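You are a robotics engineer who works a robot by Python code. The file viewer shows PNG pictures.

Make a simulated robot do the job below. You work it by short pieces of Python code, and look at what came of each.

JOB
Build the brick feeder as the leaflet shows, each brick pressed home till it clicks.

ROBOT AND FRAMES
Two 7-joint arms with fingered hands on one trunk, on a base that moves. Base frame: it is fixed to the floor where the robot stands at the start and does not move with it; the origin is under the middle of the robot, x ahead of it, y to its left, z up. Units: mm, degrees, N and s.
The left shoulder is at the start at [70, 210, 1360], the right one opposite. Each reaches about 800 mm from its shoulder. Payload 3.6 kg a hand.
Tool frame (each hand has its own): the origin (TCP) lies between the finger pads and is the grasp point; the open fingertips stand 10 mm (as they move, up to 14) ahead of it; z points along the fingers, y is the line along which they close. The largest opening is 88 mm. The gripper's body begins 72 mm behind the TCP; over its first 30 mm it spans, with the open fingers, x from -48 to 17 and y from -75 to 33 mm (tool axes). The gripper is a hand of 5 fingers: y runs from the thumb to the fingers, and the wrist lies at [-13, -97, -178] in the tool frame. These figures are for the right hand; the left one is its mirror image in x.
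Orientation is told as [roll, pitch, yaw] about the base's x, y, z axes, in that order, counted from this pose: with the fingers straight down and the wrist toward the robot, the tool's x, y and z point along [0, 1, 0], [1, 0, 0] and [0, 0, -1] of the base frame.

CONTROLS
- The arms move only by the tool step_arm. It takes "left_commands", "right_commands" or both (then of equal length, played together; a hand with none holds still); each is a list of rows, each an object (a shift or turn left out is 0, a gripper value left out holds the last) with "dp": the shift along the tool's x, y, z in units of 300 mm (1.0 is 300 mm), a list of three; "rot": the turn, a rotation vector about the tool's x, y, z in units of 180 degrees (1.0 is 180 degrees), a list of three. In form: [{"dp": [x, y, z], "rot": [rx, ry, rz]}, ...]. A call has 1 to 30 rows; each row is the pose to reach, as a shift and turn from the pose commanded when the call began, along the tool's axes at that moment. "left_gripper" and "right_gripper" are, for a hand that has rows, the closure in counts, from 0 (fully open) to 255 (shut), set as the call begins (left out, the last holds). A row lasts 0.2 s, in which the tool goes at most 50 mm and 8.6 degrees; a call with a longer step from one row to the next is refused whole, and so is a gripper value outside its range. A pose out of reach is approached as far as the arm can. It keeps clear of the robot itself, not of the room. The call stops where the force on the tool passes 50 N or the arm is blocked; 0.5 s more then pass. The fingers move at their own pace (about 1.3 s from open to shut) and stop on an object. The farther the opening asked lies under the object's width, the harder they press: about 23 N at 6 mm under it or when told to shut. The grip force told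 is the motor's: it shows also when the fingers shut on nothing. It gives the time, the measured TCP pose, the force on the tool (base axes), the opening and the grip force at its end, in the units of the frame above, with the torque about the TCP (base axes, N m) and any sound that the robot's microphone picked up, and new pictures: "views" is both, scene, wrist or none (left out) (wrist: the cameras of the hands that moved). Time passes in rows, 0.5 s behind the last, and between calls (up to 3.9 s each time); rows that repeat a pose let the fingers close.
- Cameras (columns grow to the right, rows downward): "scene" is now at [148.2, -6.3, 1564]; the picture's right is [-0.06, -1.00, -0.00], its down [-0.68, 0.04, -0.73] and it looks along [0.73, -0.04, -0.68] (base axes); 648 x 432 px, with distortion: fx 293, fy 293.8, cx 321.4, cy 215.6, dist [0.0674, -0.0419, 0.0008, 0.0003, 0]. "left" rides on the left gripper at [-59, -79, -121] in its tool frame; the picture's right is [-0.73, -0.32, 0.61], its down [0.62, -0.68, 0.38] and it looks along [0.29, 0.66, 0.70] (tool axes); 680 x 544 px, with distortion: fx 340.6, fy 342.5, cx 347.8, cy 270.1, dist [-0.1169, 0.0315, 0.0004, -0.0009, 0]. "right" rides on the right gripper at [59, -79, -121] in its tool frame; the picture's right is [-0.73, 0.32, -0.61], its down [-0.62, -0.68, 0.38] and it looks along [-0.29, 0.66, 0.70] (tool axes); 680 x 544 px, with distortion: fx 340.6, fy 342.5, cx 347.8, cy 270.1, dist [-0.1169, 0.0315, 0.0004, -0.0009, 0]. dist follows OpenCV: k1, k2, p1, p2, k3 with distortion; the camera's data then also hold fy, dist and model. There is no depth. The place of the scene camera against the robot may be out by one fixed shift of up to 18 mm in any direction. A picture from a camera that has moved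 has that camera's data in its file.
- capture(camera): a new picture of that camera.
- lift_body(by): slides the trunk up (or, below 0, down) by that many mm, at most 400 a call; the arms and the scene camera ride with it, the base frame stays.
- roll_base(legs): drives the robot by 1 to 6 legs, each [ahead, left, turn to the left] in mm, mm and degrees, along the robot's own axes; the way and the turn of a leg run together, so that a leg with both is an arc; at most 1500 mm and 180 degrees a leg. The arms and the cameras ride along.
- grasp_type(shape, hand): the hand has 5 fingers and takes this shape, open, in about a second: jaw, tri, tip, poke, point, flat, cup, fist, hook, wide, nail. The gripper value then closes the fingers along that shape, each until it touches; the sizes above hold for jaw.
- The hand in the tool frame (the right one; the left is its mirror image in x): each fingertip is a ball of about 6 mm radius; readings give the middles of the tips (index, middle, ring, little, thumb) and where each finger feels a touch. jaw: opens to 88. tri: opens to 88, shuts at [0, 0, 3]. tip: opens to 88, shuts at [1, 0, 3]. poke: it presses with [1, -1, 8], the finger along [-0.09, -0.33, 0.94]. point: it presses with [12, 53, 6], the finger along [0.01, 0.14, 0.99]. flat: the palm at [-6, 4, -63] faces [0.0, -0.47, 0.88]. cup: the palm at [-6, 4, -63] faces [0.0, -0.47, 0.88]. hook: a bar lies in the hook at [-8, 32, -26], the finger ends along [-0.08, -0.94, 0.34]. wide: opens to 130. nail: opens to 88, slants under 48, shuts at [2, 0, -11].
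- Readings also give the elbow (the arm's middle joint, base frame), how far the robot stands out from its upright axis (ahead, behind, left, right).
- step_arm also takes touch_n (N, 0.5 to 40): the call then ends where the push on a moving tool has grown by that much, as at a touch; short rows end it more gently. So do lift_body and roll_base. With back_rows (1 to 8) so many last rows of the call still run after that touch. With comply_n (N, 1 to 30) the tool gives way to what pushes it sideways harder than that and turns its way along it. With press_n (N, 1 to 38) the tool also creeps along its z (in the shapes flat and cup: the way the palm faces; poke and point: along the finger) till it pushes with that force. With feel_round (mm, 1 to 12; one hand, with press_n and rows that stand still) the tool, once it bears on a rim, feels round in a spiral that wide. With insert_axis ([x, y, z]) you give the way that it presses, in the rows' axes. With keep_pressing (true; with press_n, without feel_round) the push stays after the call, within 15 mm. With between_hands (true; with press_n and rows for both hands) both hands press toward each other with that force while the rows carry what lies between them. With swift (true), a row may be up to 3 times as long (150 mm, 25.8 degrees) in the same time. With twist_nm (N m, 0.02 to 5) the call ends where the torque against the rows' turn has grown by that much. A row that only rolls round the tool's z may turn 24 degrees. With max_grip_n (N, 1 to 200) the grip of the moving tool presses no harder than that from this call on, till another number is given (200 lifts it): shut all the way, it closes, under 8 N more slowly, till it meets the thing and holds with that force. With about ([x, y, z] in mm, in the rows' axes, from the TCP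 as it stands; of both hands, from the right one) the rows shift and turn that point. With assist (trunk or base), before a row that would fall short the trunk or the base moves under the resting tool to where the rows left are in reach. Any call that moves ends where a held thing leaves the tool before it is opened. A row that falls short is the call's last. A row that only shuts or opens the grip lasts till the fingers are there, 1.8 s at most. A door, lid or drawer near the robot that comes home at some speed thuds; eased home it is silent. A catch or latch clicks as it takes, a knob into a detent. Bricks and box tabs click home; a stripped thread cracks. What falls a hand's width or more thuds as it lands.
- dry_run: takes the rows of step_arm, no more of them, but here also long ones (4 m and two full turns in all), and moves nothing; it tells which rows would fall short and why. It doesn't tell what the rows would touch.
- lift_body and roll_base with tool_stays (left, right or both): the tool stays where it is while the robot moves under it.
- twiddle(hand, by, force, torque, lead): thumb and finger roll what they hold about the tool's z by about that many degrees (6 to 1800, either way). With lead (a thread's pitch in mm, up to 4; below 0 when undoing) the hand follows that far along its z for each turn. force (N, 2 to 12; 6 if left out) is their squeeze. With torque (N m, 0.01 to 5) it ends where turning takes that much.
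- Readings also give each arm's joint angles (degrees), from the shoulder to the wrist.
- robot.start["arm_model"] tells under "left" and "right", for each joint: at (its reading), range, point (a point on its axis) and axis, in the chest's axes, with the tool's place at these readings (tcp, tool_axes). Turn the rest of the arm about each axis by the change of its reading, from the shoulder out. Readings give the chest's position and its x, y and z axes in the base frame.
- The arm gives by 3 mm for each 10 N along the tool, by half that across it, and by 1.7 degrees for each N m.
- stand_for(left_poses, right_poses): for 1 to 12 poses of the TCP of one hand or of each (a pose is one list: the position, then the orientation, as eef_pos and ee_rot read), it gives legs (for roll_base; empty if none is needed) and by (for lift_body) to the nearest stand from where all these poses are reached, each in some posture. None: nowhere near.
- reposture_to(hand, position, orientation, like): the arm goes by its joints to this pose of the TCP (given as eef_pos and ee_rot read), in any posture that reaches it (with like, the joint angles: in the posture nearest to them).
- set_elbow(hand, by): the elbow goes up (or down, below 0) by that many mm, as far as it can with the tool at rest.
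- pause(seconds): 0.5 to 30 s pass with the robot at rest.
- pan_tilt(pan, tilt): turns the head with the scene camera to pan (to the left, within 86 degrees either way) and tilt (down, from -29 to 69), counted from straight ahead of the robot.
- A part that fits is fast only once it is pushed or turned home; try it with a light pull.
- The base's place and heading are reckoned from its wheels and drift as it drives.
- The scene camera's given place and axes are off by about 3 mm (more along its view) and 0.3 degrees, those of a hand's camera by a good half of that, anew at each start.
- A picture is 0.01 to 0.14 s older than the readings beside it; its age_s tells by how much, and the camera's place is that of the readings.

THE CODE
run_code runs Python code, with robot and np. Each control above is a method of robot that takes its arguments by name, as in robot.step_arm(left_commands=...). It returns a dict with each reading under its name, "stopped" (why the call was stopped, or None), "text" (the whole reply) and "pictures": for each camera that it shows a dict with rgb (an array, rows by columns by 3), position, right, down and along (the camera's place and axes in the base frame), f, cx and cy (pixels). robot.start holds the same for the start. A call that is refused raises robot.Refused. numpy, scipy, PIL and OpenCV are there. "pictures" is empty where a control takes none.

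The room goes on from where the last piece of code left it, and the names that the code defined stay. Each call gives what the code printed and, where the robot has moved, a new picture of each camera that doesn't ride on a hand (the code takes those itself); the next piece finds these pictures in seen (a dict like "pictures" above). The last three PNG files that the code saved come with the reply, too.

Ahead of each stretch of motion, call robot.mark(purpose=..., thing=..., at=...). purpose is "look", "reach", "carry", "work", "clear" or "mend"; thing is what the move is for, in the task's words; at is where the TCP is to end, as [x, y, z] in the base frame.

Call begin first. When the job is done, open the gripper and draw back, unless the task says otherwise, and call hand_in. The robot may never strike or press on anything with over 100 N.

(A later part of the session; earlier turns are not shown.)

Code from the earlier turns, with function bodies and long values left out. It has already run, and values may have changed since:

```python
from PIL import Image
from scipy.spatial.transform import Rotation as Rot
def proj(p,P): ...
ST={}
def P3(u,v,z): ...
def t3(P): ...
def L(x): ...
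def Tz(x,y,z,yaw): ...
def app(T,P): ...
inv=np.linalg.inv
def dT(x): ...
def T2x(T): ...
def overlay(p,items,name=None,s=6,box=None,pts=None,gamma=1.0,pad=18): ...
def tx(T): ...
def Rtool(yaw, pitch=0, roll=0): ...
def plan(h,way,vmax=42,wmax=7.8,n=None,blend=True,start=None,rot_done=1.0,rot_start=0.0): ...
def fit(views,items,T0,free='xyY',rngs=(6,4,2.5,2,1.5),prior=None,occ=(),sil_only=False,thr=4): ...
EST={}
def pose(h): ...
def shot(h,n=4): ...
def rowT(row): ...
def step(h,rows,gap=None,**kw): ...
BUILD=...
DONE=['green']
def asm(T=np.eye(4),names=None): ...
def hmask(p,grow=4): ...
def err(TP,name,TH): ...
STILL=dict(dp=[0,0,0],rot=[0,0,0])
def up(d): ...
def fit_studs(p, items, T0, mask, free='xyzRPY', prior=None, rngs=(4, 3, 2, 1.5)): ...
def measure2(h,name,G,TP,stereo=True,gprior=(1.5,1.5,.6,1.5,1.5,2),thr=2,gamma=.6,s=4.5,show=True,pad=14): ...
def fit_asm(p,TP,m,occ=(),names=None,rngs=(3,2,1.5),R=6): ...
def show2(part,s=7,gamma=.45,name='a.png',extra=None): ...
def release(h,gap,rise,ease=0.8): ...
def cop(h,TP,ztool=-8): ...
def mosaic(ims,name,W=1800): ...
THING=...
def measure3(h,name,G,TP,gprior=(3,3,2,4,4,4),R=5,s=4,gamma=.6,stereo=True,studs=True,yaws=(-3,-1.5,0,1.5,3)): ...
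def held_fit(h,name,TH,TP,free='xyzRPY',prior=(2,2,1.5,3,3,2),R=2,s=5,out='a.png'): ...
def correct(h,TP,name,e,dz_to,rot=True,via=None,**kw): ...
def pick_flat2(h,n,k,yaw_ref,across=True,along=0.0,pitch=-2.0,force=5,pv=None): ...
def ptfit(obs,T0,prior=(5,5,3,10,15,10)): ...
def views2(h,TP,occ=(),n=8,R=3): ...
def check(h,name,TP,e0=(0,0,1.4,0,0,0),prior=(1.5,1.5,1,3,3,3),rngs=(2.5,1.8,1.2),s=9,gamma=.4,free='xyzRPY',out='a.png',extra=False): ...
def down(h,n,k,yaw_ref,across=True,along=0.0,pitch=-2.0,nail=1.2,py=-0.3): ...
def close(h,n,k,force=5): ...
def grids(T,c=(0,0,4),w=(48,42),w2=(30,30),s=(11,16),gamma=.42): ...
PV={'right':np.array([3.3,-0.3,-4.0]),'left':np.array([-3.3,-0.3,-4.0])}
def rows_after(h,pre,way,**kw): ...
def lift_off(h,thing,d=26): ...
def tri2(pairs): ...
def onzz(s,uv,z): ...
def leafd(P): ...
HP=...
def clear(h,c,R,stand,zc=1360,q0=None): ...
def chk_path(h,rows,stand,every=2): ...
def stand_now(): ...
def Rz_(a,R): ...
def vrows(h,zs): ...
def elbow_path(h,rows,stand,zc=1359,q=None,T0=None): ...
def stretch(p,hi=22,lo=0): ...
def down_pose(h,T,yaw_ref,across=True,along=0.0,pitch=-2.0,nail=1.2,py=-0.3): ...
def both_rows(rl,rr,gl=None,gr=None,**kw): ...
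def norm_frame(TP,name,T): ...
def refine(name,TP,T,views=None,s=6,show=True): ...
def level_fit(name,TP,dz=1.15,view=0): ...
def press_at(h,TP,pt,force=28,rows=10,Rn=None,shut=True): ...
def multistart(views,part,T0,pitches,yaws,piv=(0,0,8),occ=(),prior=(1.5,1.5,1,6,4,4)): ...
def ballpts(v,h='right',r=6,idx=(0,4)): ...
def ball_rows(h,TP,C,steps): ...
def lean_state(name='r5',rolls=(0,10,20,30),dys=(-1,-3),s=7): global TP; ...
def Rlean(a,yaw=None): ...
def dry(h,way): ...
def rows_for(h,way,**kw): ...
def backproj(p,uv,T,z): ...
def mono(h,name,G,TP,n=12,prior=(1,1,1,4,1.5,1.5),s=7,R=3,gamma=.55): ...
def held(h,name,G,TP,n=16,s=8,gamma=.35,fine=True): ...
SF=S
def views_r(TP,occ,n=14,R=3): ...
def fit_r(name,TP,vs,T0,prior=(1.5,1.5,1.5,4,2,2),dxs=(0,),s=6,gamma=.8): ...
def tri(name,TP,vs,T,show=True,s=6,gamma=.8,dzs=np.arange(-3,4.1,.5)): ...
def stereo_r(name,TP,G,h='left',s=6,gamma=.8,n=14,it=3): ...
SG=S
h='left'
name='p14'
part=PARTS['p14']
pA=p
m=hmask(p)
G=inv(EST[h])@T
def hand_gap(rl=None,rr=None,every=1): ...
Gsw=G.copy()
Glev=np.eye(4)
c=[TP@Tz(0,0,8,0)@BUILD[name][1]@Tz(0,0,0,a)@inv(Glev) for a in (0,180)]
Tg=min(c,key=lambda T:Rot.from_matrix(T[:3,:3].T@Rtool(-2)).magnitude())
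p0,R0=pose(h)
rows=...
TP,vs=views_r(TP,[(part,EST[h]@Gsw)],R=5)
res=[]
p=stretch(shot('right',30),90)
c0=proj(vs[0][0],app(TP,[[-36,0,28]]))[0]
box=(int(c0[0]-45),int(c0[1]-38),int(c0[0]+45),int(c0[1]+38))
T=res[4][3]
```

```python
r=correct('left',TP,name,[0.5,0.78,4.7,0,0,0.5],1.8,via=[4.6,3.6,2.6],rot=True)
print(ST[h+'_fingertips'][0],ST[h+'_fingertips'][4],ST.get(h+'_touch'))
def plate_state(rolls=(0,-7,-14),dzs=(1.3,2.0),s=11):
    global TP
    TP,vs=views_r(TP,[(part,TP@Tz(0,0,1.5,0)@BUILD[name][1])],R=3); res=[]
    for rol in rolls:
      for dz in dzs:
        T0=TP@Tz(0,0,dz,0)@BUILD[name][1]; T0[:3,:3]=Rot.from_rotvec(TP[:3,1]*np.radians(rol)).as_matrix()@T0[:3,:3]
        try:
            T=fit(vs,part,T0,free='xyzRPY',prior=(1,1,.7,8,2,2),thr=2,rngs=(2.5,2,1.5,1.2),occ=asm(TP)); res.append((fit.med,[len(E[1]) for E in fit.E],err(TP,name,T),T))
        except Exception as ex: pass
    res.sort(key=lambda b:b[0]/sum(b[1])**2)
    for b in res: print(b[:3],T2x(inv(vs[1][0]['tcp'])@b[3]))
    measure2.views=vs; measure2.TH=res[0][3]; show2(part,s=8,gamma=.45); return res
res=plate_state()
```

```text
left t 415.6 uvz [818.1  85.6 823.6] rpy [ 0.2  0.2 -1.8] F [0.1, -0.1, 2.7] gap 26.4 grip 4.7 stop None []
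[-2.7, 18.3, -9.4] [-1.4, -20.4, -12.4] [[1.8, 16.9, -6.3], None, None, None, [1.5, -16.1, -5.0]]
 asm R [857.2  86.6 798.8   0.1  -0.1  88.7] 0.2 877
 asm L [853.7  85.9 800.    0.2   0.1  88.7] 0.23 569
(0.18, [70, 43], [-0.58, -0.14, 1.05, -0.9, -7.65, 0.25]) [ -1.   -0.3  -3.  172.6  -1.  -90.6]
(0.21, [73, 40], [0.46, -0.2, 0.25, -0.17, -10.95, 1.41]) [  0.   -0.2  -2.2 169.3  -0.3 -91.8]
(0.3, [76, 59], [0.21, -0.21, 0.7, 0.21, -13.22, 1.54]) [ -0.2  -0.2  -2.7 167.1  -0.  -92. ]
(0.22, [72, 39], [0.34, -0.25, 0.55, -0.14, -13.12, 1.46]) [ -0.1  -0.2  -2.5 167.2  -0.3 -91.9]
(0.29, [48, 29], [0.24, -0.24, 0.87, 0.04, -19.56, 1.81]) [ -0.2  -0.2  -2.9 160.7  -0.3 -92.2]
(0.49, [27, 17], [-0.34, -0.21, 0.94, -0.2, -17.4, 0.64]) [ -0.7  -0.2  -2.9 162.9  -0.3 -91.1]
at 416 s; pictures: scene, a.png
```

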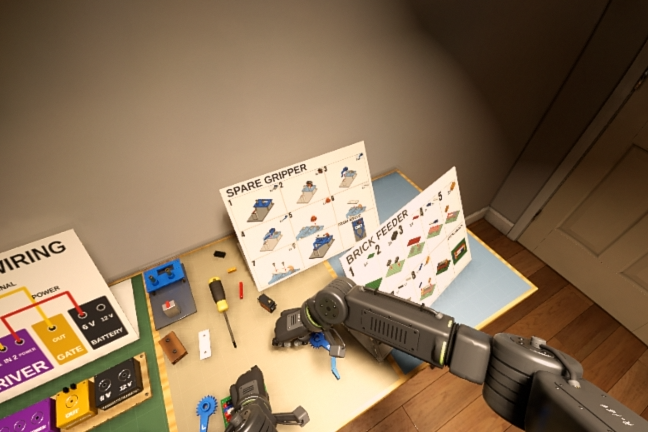

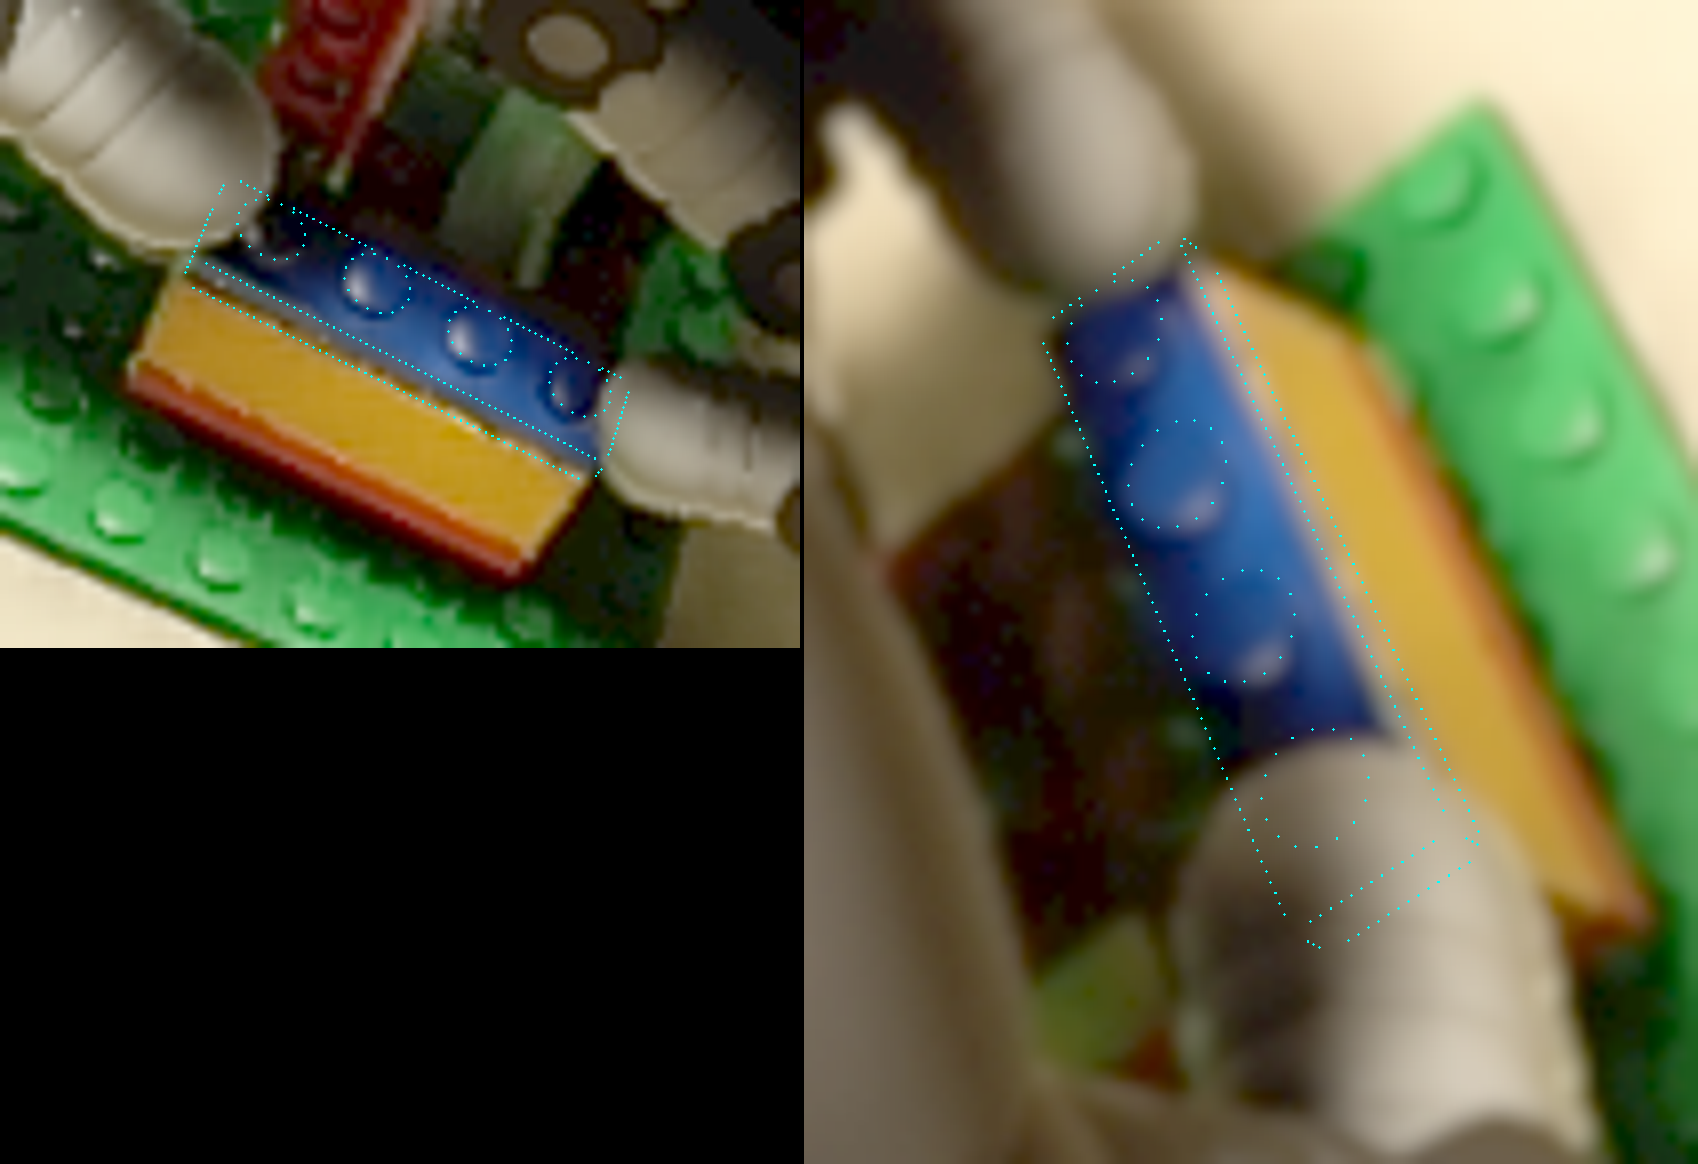

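```python
robot.mark(purpose="clear",thing=THING[name],at=L(pose('left')[0]+[0,0,10]))
r=step(h,vrows(h,[.4,.7,1.0,4,9,13]),gap=38)
print(ST[h+'_fingertips'][0],ST[h+'_fingertips'][4],ST.get(h+'_touch'))
res=plate_state(rolls=(0,-6,-12),dzs=(1.0,1.7))
for vw in (0,1): level_fit(name,TP,dz=1.3,view=vw)
```

```text
left t 418.2 uvz [818.4  85.4 836.2] rpy [ 0.2  0.3 -1.8] F [-0.5, -0.4, 0.3] gap 38.4 grip 0.0 stop None []
[-1.6, 24.7, -9.7] [-0.5, -25.7, -12.8] None
 asm R [857.6  86.4 798.3   0.1  -0.   88.8] 0.19 1035
 asm L [853.7  85.8 800.5   0.1   0.2  88.7] 0.26 535
(0.21, [125, 86], [-0.56, 0.19, 1.3, 0.63, -9.95, 0.52]) [ -1.1  -0.6   8.7 170.4   0.3 -91. ]
(0.32, [123, 124], [0.31, -0.1, 0.92, 0.3, -18.15, 0.21]) [ -0.2  -0.3   9.  162.2   0.  -90.7]
(0.25, [119, 85], [0.31, -0.15, 0.9, 0.54, -16.7, 0.09]) [ -0.2  -0.2   9.1 163.7   0.3 -90.6]
(0.22, [124, 49], [-0.32, 0.0, 1.0, 0.56, -9.46, 0.62]) [ -0.9  -0.4   9.  170.9   0.3 -91.1]
(0.31, [110, 76], [0.3, -0.16, 0.75, 0.35, -15.27, -0.38]) [ -0.3  -0.2   9.2 165.1   0.2 -90.1]
(0.34, [76, 89], [-0.33, 0.35, 1.14, 1.01, 6.79, -0.58]) [  -0.9   -0.7    8.8 -172.8    0.7  -89.8]
  level fit view 0 [-1.33, 0.43, 1.3, 0.0, -0.0, 1.01] 0.17 96
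  level fit view 1 [-0.13, 0.21, 1.3, -0.0, -0.0, -0.37] 0.2 84
at 418 s; pictures: scene, a.png
```

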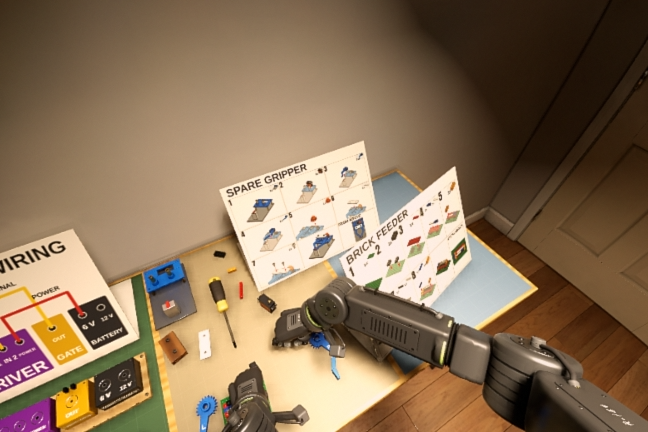

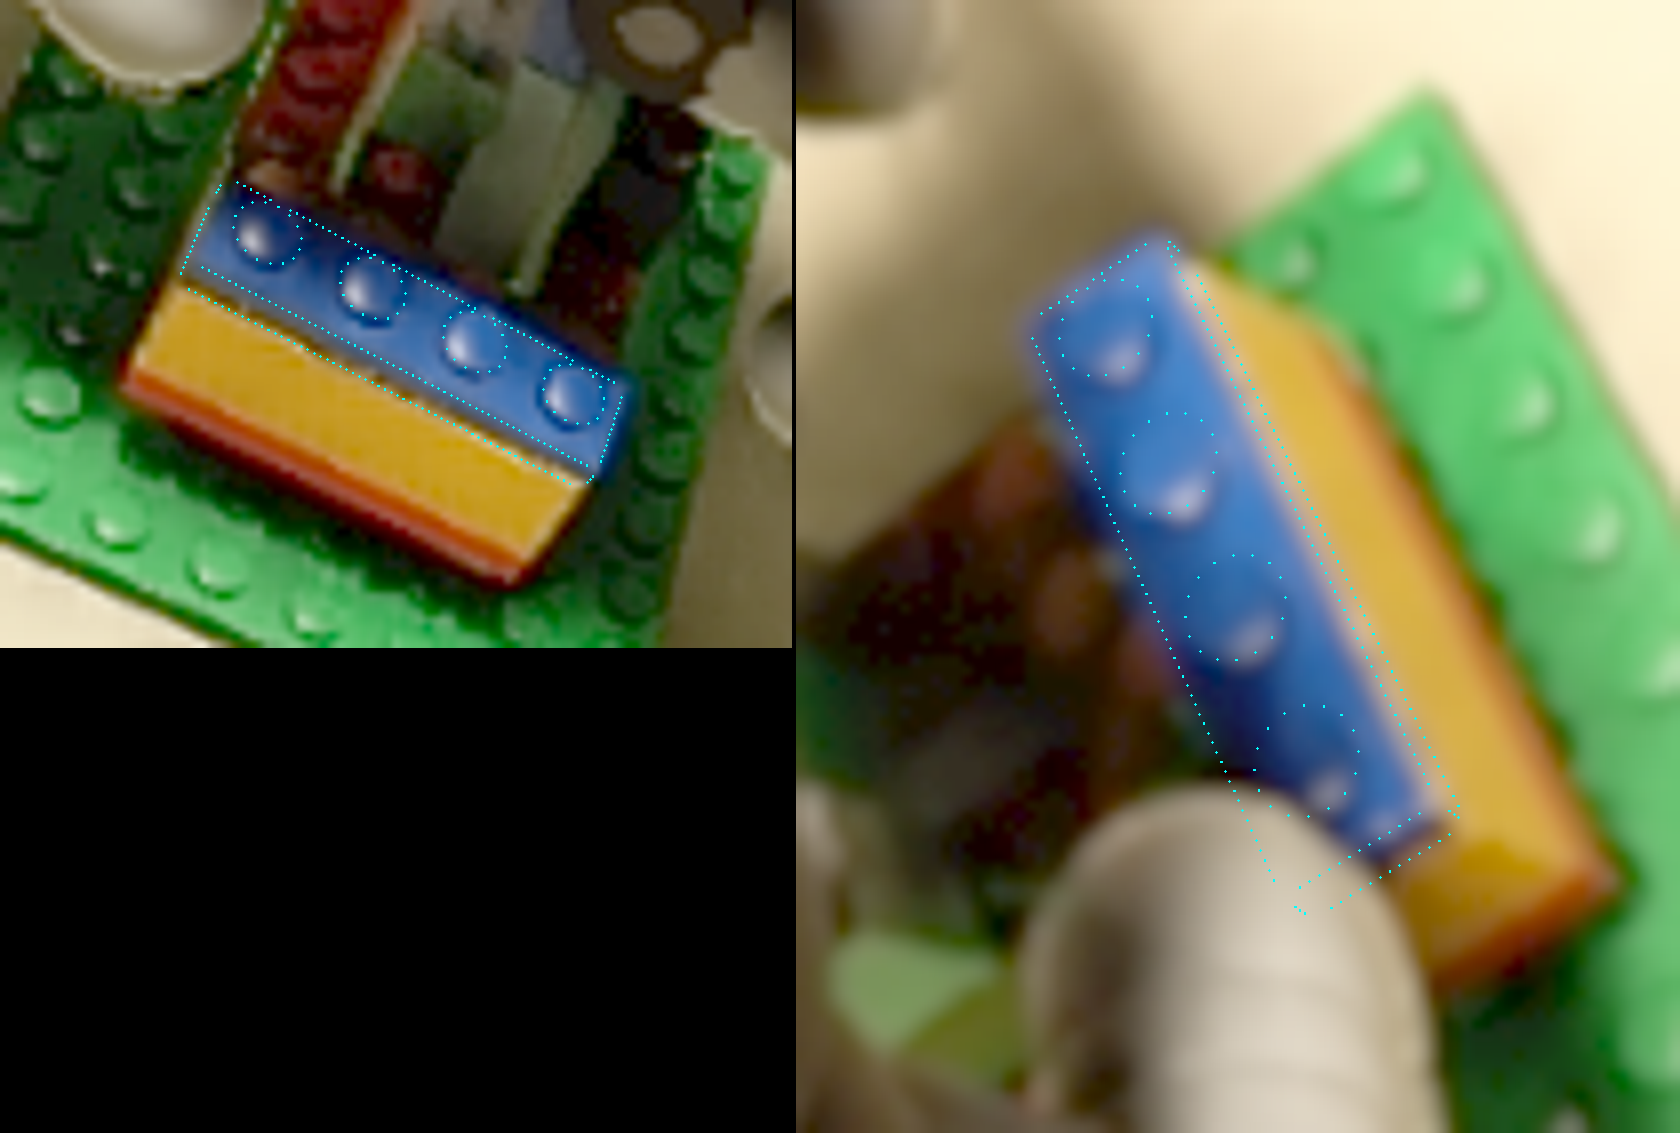

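```python
q=shot('left',14); TPL=fit_asm(q,TP,hmask(q),[(part,measure2.TH)],R=6); print(tx(TPL),fit.med,fit.n)
robot.mark(purpose="work",thing=THING[name],at=L(app(TPL,[-35.6,1.2,31])-pose(h)[1]@PV['left']))
p0,R0=pose(h); c=app(TPL,[-35.4,1.0,34.5])-R0@PV['left']
w=dict(dp=L(R0.T@(np.r_[c[:2],p0[2]]-p0)/300),rot=[0,0,0]); w2=dict(dp=L(R0.T@(c-p0)/300),rot=[0,0,0])
r=step(h,[w,w,w,w2,w2],gap=0,max_grip_n=8)
tips=np.array(ST['left_fingertips']); print(tips[[0,4]],ST.get('left_touch'))
q=shot('left',14); TPL=fit_asm(q,TPL,hmask(q),[(part,measure2.TH)],R=3); print(tx(TPL),fit.med,fit.n)
print([app(inv(TPL)@EST[h],tips[i]).round(1) for i in (0,4)],app(inv(TPL)@EST[h],PV[h]))
p=shot('right',10); c0=proj(p,app(TP,[[-36,0,28]]))[0]; box=(int(c0[0]-55),int(c0[1]-48),int(c0[0]+55),int(c0[1]+38))
overlay(p,[(part,measure2.TH)],s=9,gamma=.45,box=box,name='a.png');
```

```text
[853.7  85.8 800.5   0.    0.2  88.7] 0.28 544
left t 420.6 uvz [823.4  85.3 831.1] rpy [ 0.2  0.3 -1.8] F [0.8, 0.1, 0.0] gap 0.0 grip 8.1 stop None []
[[ -4.3   2.1 -11.5]
 [ -1.3  -6.6 -11.2]] None
[853.3  85.9 800.2   0.1   0.3  88.6] 0.29 759
[array([-34.5,  -2.1,  42.2]), array([-31.4,   6.6,  41.9])] [-34.3   0.3  34.7]
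at 421 s; pictures: scene, a.png
```

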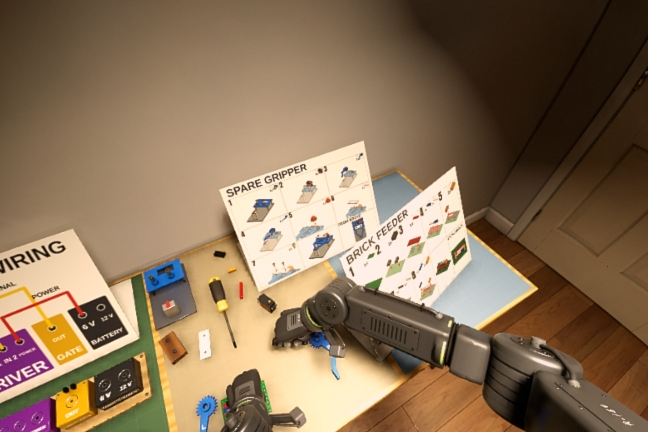

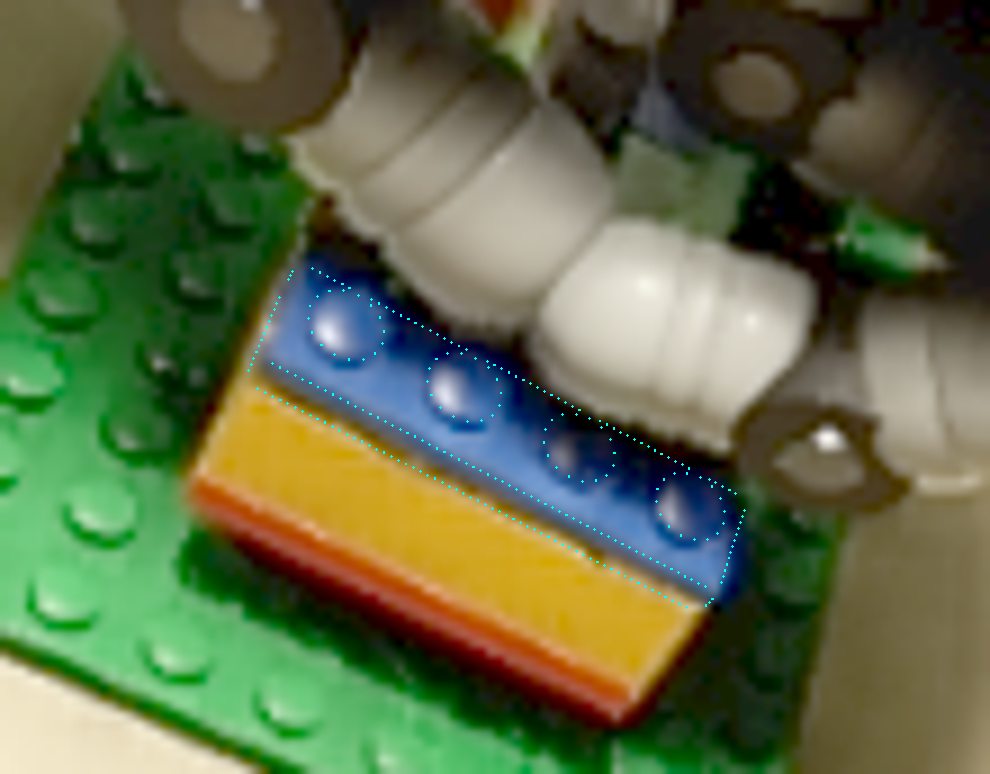

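```python
ck=press_at(h,TPL,[-36.4,-0.3,31.7],force=4,rows=6,shut=False)
TP,vs=views_r(TP,[(part,measure2.TH)],R=3); measure2.views=vs
level_fit(name,TP,dz=1.1,view=0)
p=vs[0][0]; overlay(p,[(part,TP@Tz(0,0,1.1,0)@BUILD[name][1])],s=9,gamma=.45,box=box,name='a.png');
```

```text
shift [-2.1  0.6  0. ] gap to top 3.0
left t 422.2 uvz [821.5  85.8 827.1] rpy [ 0.1  0.3 -1.8] F [0.02, 0.05, 1.61] gap 0.0 grip 7.9 stop None []
  [0.2, 0.9, 3.9] None cop [-32.   -1.4] no click
 asm R [857.2  86.6 798.8   0.2  -0.2  88.8] 0.17 680
 asm L [853.1  85.6 800.9   0.3   0.3  88.6] 0.26 715
  level fit view 0 [-1.08, -0.54, 1.1, -0.0, -0.0, 1.03] 0.18 75
at 422 s; pictures: scene, a.png
```

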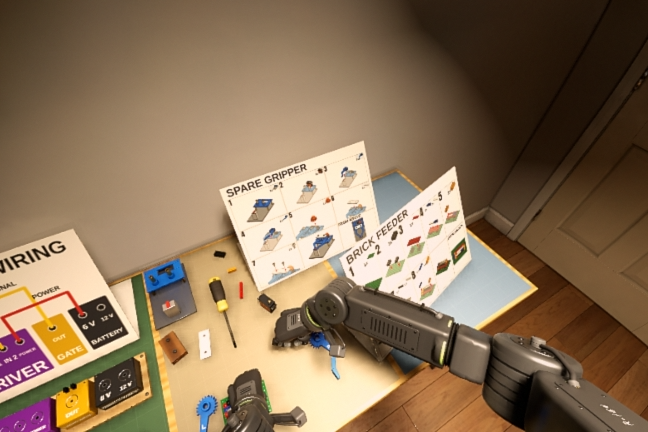

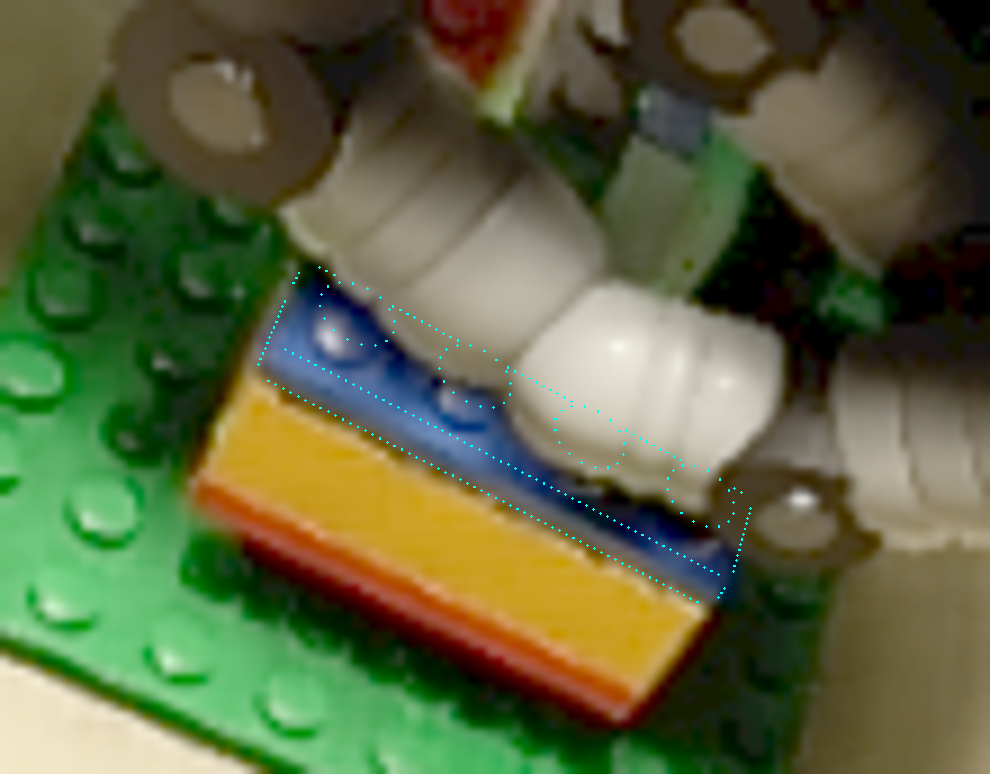

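```python
r=step(h,[STILL]*9,press_n=26); print(ST[h+'_wrist_force'],ST.get(h+'_touch'),cop(h,TPL),'click' in r['text'])
p=shot('right',10); overlay(p,[(part,TP@BUILD[name][1])],s=9,gamma=.45,box=box,name='a.png');
```

```text
left t 424.2 uvz [822.9  86.6 823.1] rpy [-0.3 -0.2 -1.8] F [3.04, 2.71, 21.09] gap 1.4 grip 7.9 stop None []
[4.3, 3.8, 24.8] [[-4.1, 1.6, -7.7], None, None, None, None] [-36.1  -4.5] False
at 424 s; pictures: scene, a.png
```

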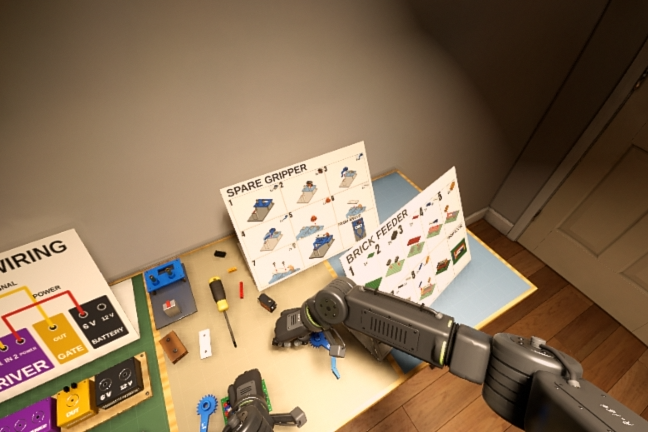

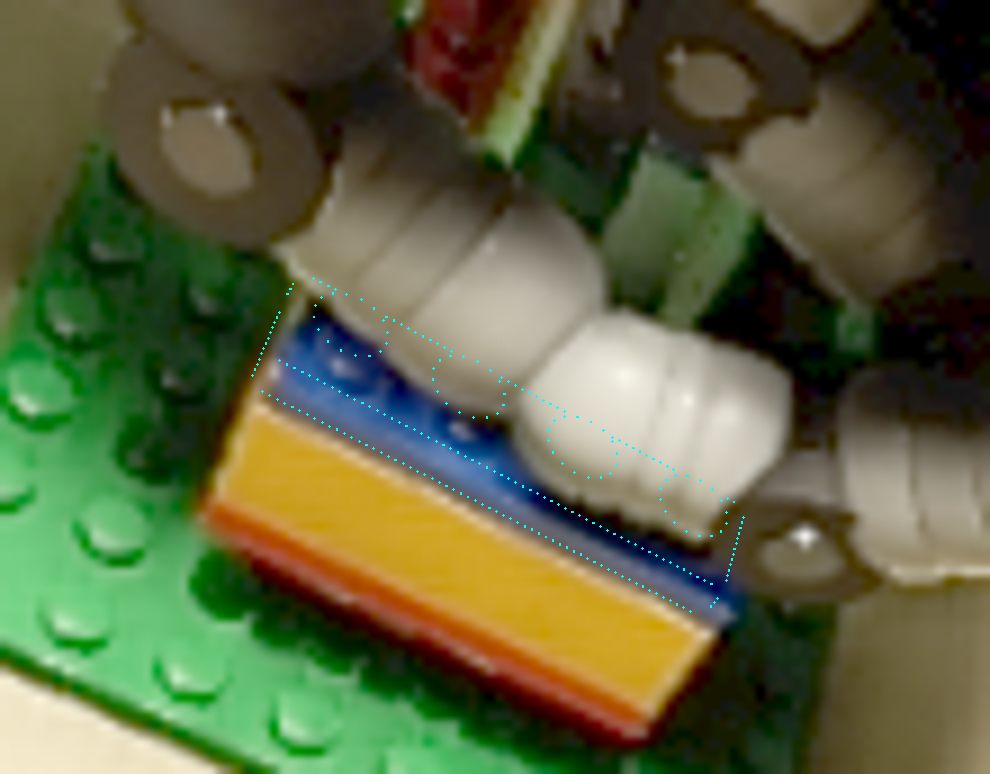

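```python
print([l for l in r['text'].split('\n') if 'heard' in l or 'press' in l])
TP,vs=views_r(TP,[(part,TP@BUILD[name][1])],R=4,n=24); measure2.views=vs
p=vs[0][0]; c0=proj(p,app(TP,[[-38,0,26]]))[0]; box=(int(c0[0]-42),int(c0[1]-36),int(c0[0]+42),int(c0[1]+36))
q=vs[1][0]; c1=proj(q,app(TP,[[-38,0,26]]))[0]; box1=(int(c1[0]-42),int(c1[1]-52),int(c1[0]+42),int(c1[1]+52))
it=[(part,TP@BUILD[name][1])]+asm(TP)
mosaic([overlay(p,it,s=12,gamma=.45,box=box),overlay(q,it,s=8,gamma=.45,box=box1)],'a.png',W=2200)
```

```text
[]
 asm R [856.3  87.5 798.6   0.4  -0.2  89. ] 0.19 652
 asm L [854.1  86.2 799.6   0.3   0.2  88.6] 0.24 704
at 424 s; pictures: a.png
```

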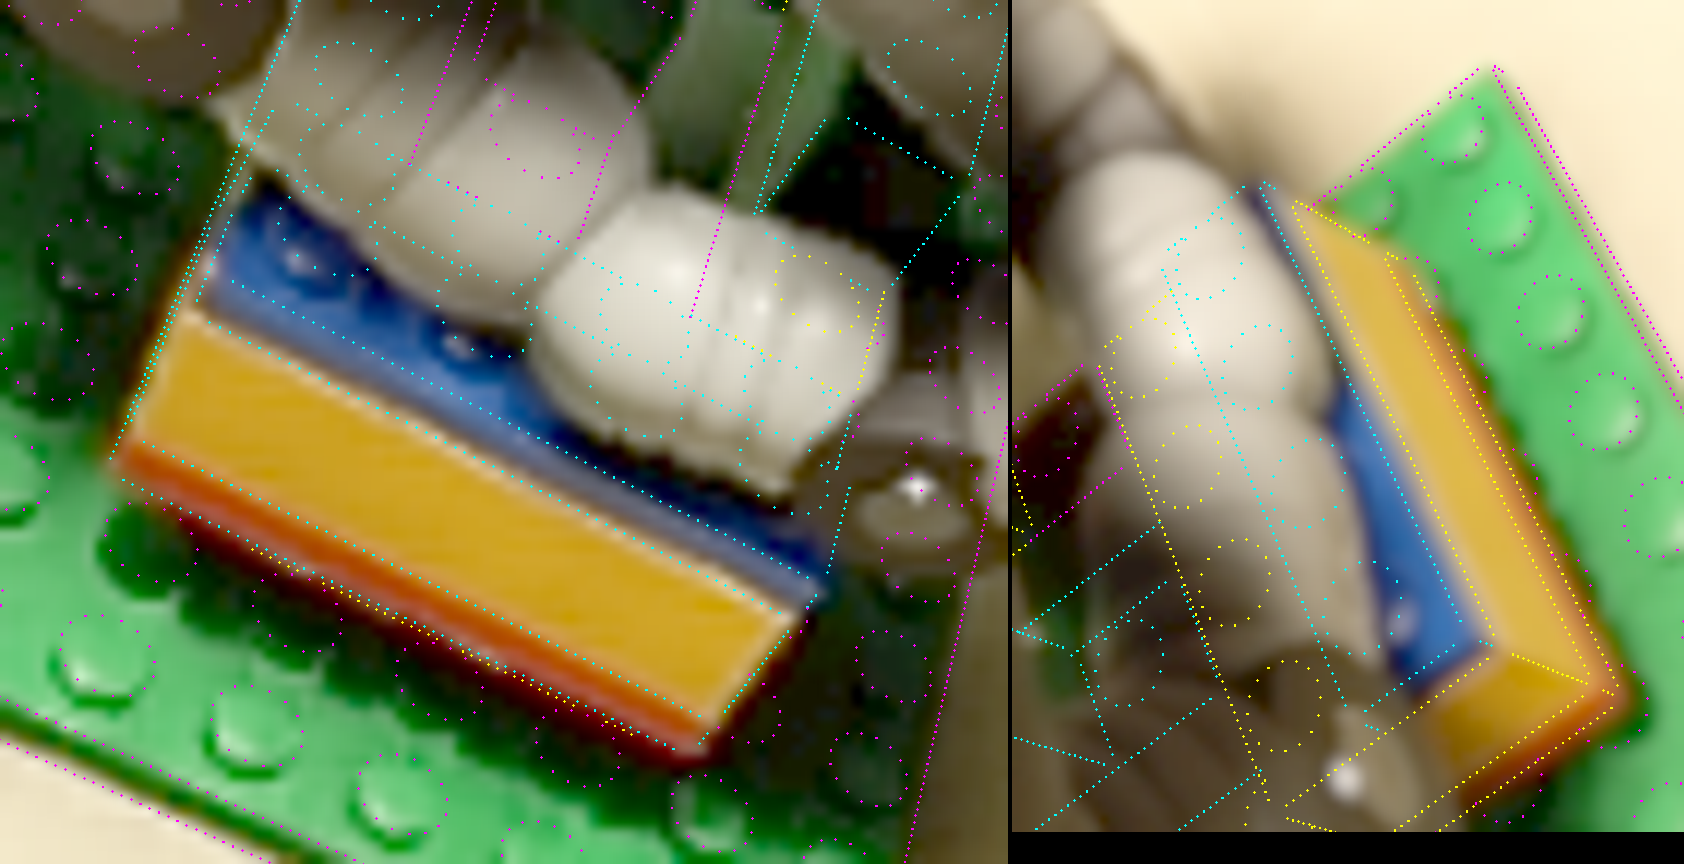

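```python
r=step(h,vrows(h,[7,14,20]))
print([l for l in r['text'].split('\n') if 'heard' in l], ST['left_fingertips'][0],ST['left_fingertips'][4])
TP,vs=views_r(TP,[(part,TP@BUILD[name][1])],R=4,n=24); measure2.views=vs
for vw in (0,1): level_fit(name,TP,dz=0,view=vw)
T0=TP@BUILD[name][1]
T=fit(vs,part,T0,free='zRP',prior=(1,1,.7,8,2,2),thr=2,rngs=(1.5,1.2),occ=asm(TP)); print(err(TP,name,T),fit.med,fit.n)
for v,m in vs:
    T=fit_studs(v,[(part,np.eye(4))],T0,m,free='zP',rngs=(2,1.5)); print(err(TP,name,T),fit_studs.info)
p=vs[0][0]; c0=proj(p,app(TP,[[-38,0,26]]))[0]; box=(int(c0[0]-42),int(c0[1]-36),int(c0[0]+42),int(c0[1]+36))
q=vs[1][0]; c1=proj(q,app(TP,[[-38,0,26]]))[0]; box1=(int(c1[0]-42),int(c1[1]-52),int(c1[0]+42),int(c1[1]+52))
it=[(part,TP@BUILD[name][1])]+asm(TP)
mosaic([overlay(p,it,s=12,gamma=.45,box=box),overlay(q,it,s=8,gamma=.45,box=box1)],'a.png',W=2200)
```

```text
left t 425.3 uvz [821.9  86.9 834.4] rpy [ 0.2  0.4 -1.8] F [-0.5, 0.5, -0.3] gap 0.1 grip 8.4 stop None []
[] [-3.6, 1.8, -11.1] [-1.0, -6.6, -12.1]
 asm R [857.3  86.5 798.5   0.3  -0.5  89.1] 0.19 663
 asm L [853.8  86.9 800.2   0.1  -0.1  88.7] 0.31 769
  level fit view 0 [0.19, 0.46, 0.0, -0.0, -0.0, 0.4] 0.17 87
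  level fit view 1 [0.41, -0.23, -0.0, -0.0, 0.0, -0.0] 0.11 61
[0.0, -0.0, 0.62, -0.15, -3.49, -0.0] 0.29 139
[-0.0, -0.0, 0.17, -1.19, 0.0, -0.0] (6, 0.18, np.float64(0.0))
[-0.0, -0.0, 1.03, -5.5, 0.0, 0.0] (9, 0.15, np.float64(0.0))
at 425 s; pictures: scene, a.png
```

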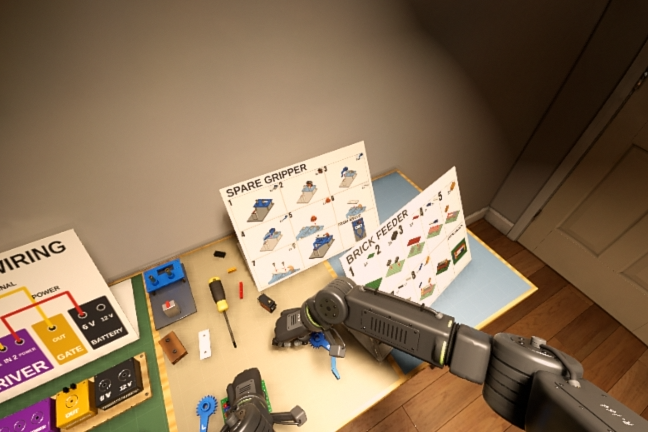

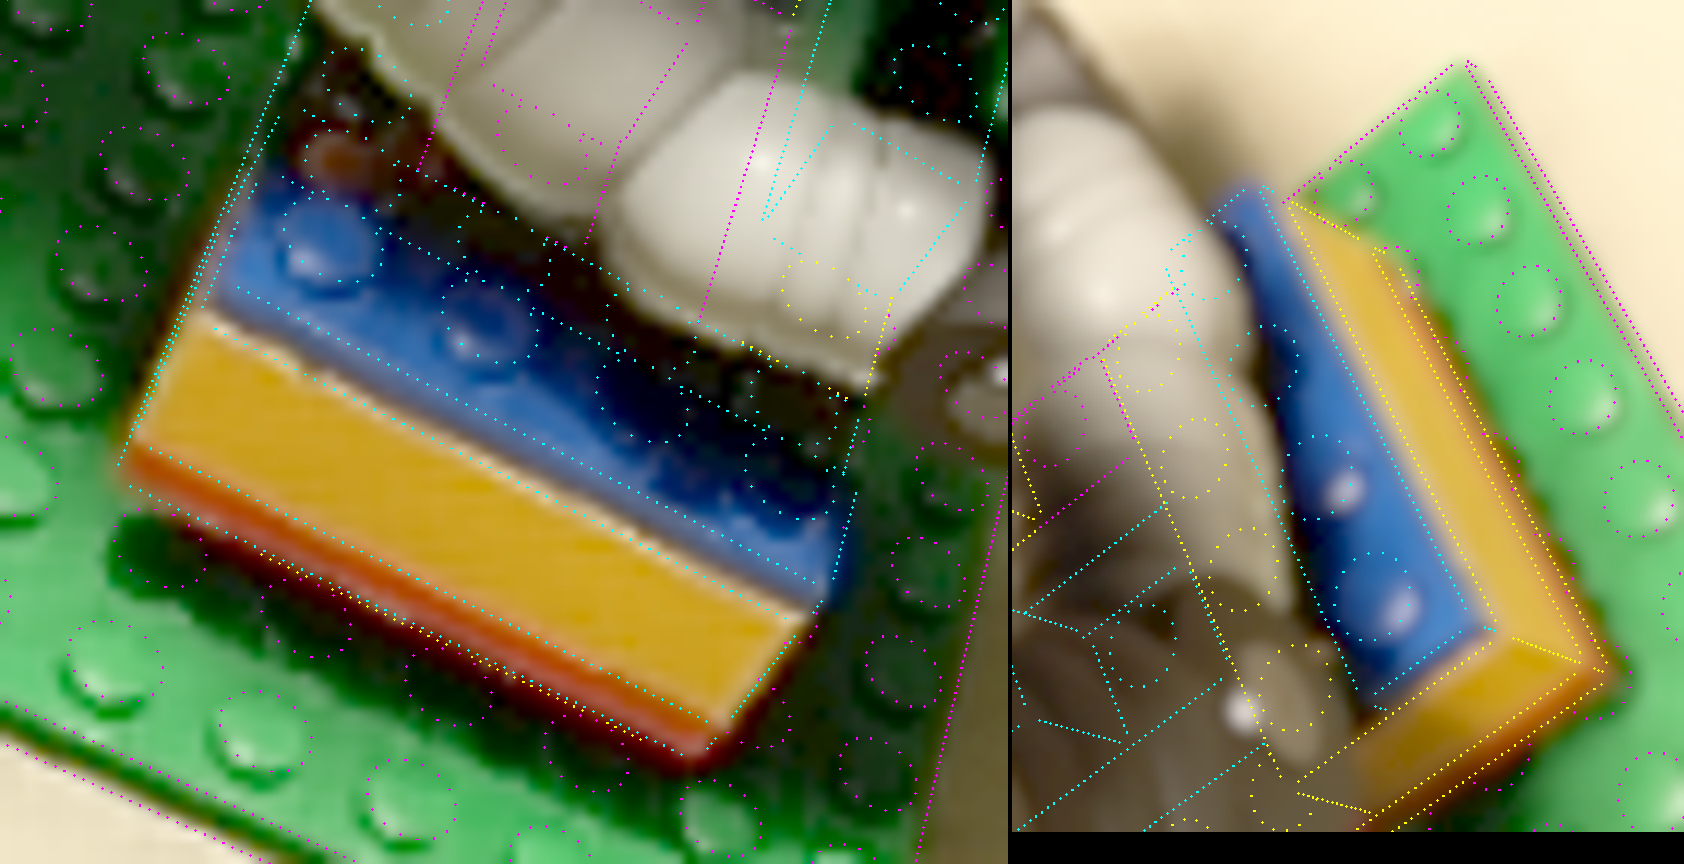

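```python
q=shot('left',14); TPL=fit_asm(q,TP,hmask(q),[(part,TP@BUILD[name][1])],R=6); print(tx(TPL),fit.med,fit.n)
robot.mark(purpose="work",thing=THING[name],at=L(app(TPL,[-35.6,4.5,30.5])-pose(h)[1]@PV['left']))
ck=press_at(h,TPL,[-35.6,4.5,30.5],force=32,rows=12,shut=False)
print(ST['left_fingertips'][0],ST['left_fingertips'][4])
p=shot('right',10); overlay(p,[(part,TP@BUILD[name][1])],s=9,gamma=.45,box=(box[0]-15,box[1]-15,box[2]+15,box[3]+10),name='a.png');
```

```text
[853.8  86.8 800.2   0.2  -0.   88.7] 0.31 775
 shift [ 0.3 -4.8 -0. ] gap to top 7.7
left t 427.9 uvz [822.6  81.6 822.8] rpy [-0.5 -0.1 -1.8] F [3.7, 2.43, 24.7] gap 2.7 grip 8.1 stop None ['heard: click']
  [5.1, 3.4, 31.6] [[-3.0, 0.4, -9.4], None, None, None, None] cop [-33.2   3.9] CLICK
[-3.7, 1.6, -13.5] [-0.5, -5.8, -13.6]
at 428 s; pictures: scene, a.png
```

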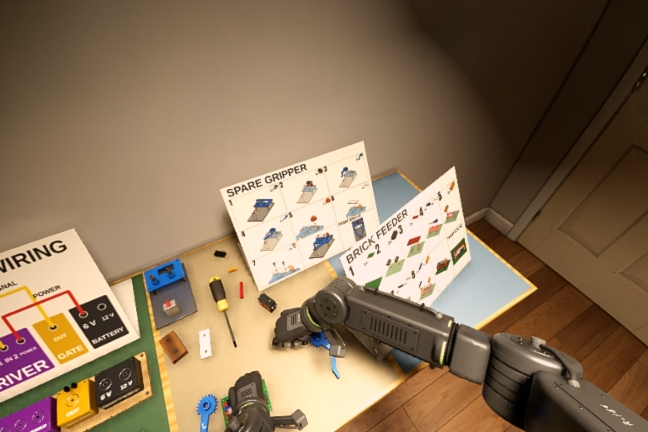

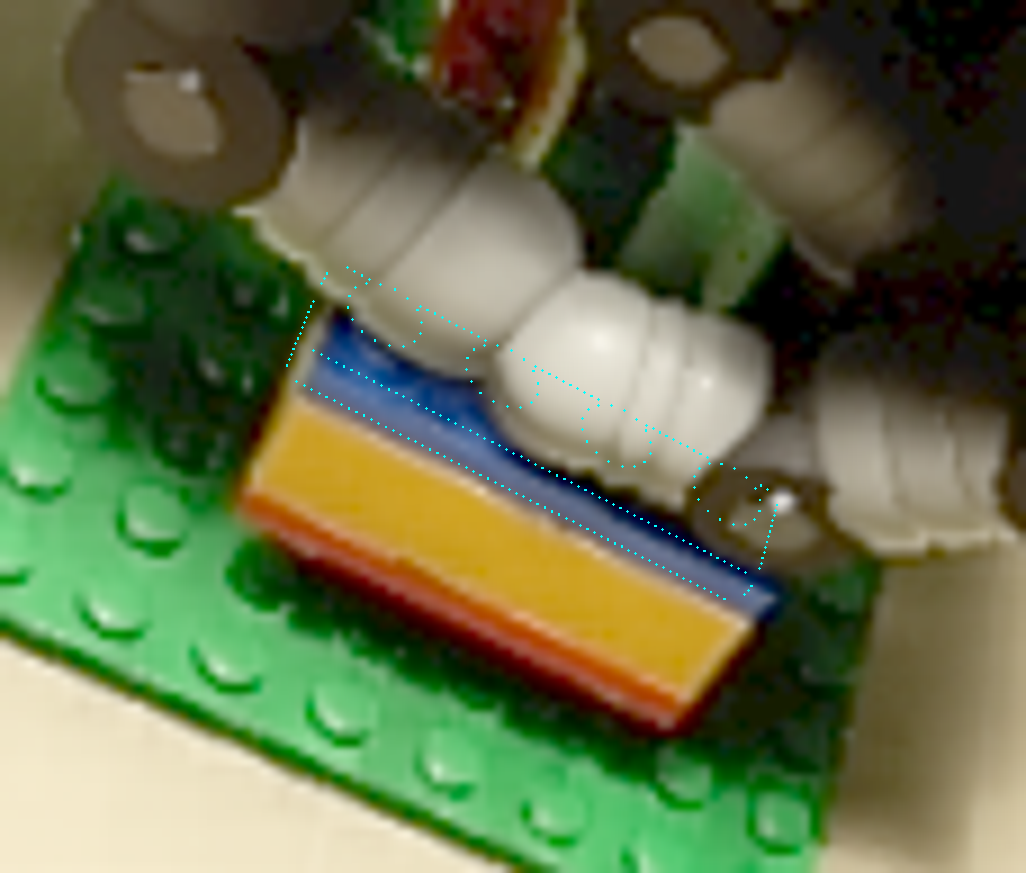

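```python
DONE.append('p14')
robot.mark(purpose="clear",thing=THING[name],at=L(pose(h)[0]+[0,0,18]))
r=step(h,vrows(h,[7,15,30]),gap=34)
I4=np.eye(4)
for px,z in (((371,129),802),((585,144),802),((429,41),802),((585,17),802),((426,33),802)):
    print(px,t3(backproj(pA,[px],I4,z)[0]).round())
print(t3(np.array(pA['position'])))
# leaflet corners from two scene views (old stand mapped into the new reckoning)
Image.fromarray(SG['rgb']).crop((200,130,400,310)).resize((1200,1080),Image.LANCZOS).save('a.png')
Image.fromarray(SF['rgb']).crop((365,135,565,275)).resize((1200,840),Image.LANCZOS).save('b.png')
Image.fromarray((255*(pA['rgb']/255.)**.6).astype(np.uint8)).crop((300,0,680,300)).resize((1140,900),Image.LANCZOS).save('c.png')
```

```text
left t 429.1 uvz [822.3  81.9 841.2] rpy [ 0.   0.4 -1.8] F [-0.3, -0.7, 0.5] gap 37.9 grip 0.0 stop None []
(371, 129) [756. 587. 802.]
(585, 144) [752. 433. 802.]
(429, 41) [666. 586. 802.]
(585, 17) [667. 468. 802.]
(426, 33) [656. 596. 802.]
[863.1 370.4 948.1]
at 429 s; pictures: scene, a.png, b.png, c.png
```

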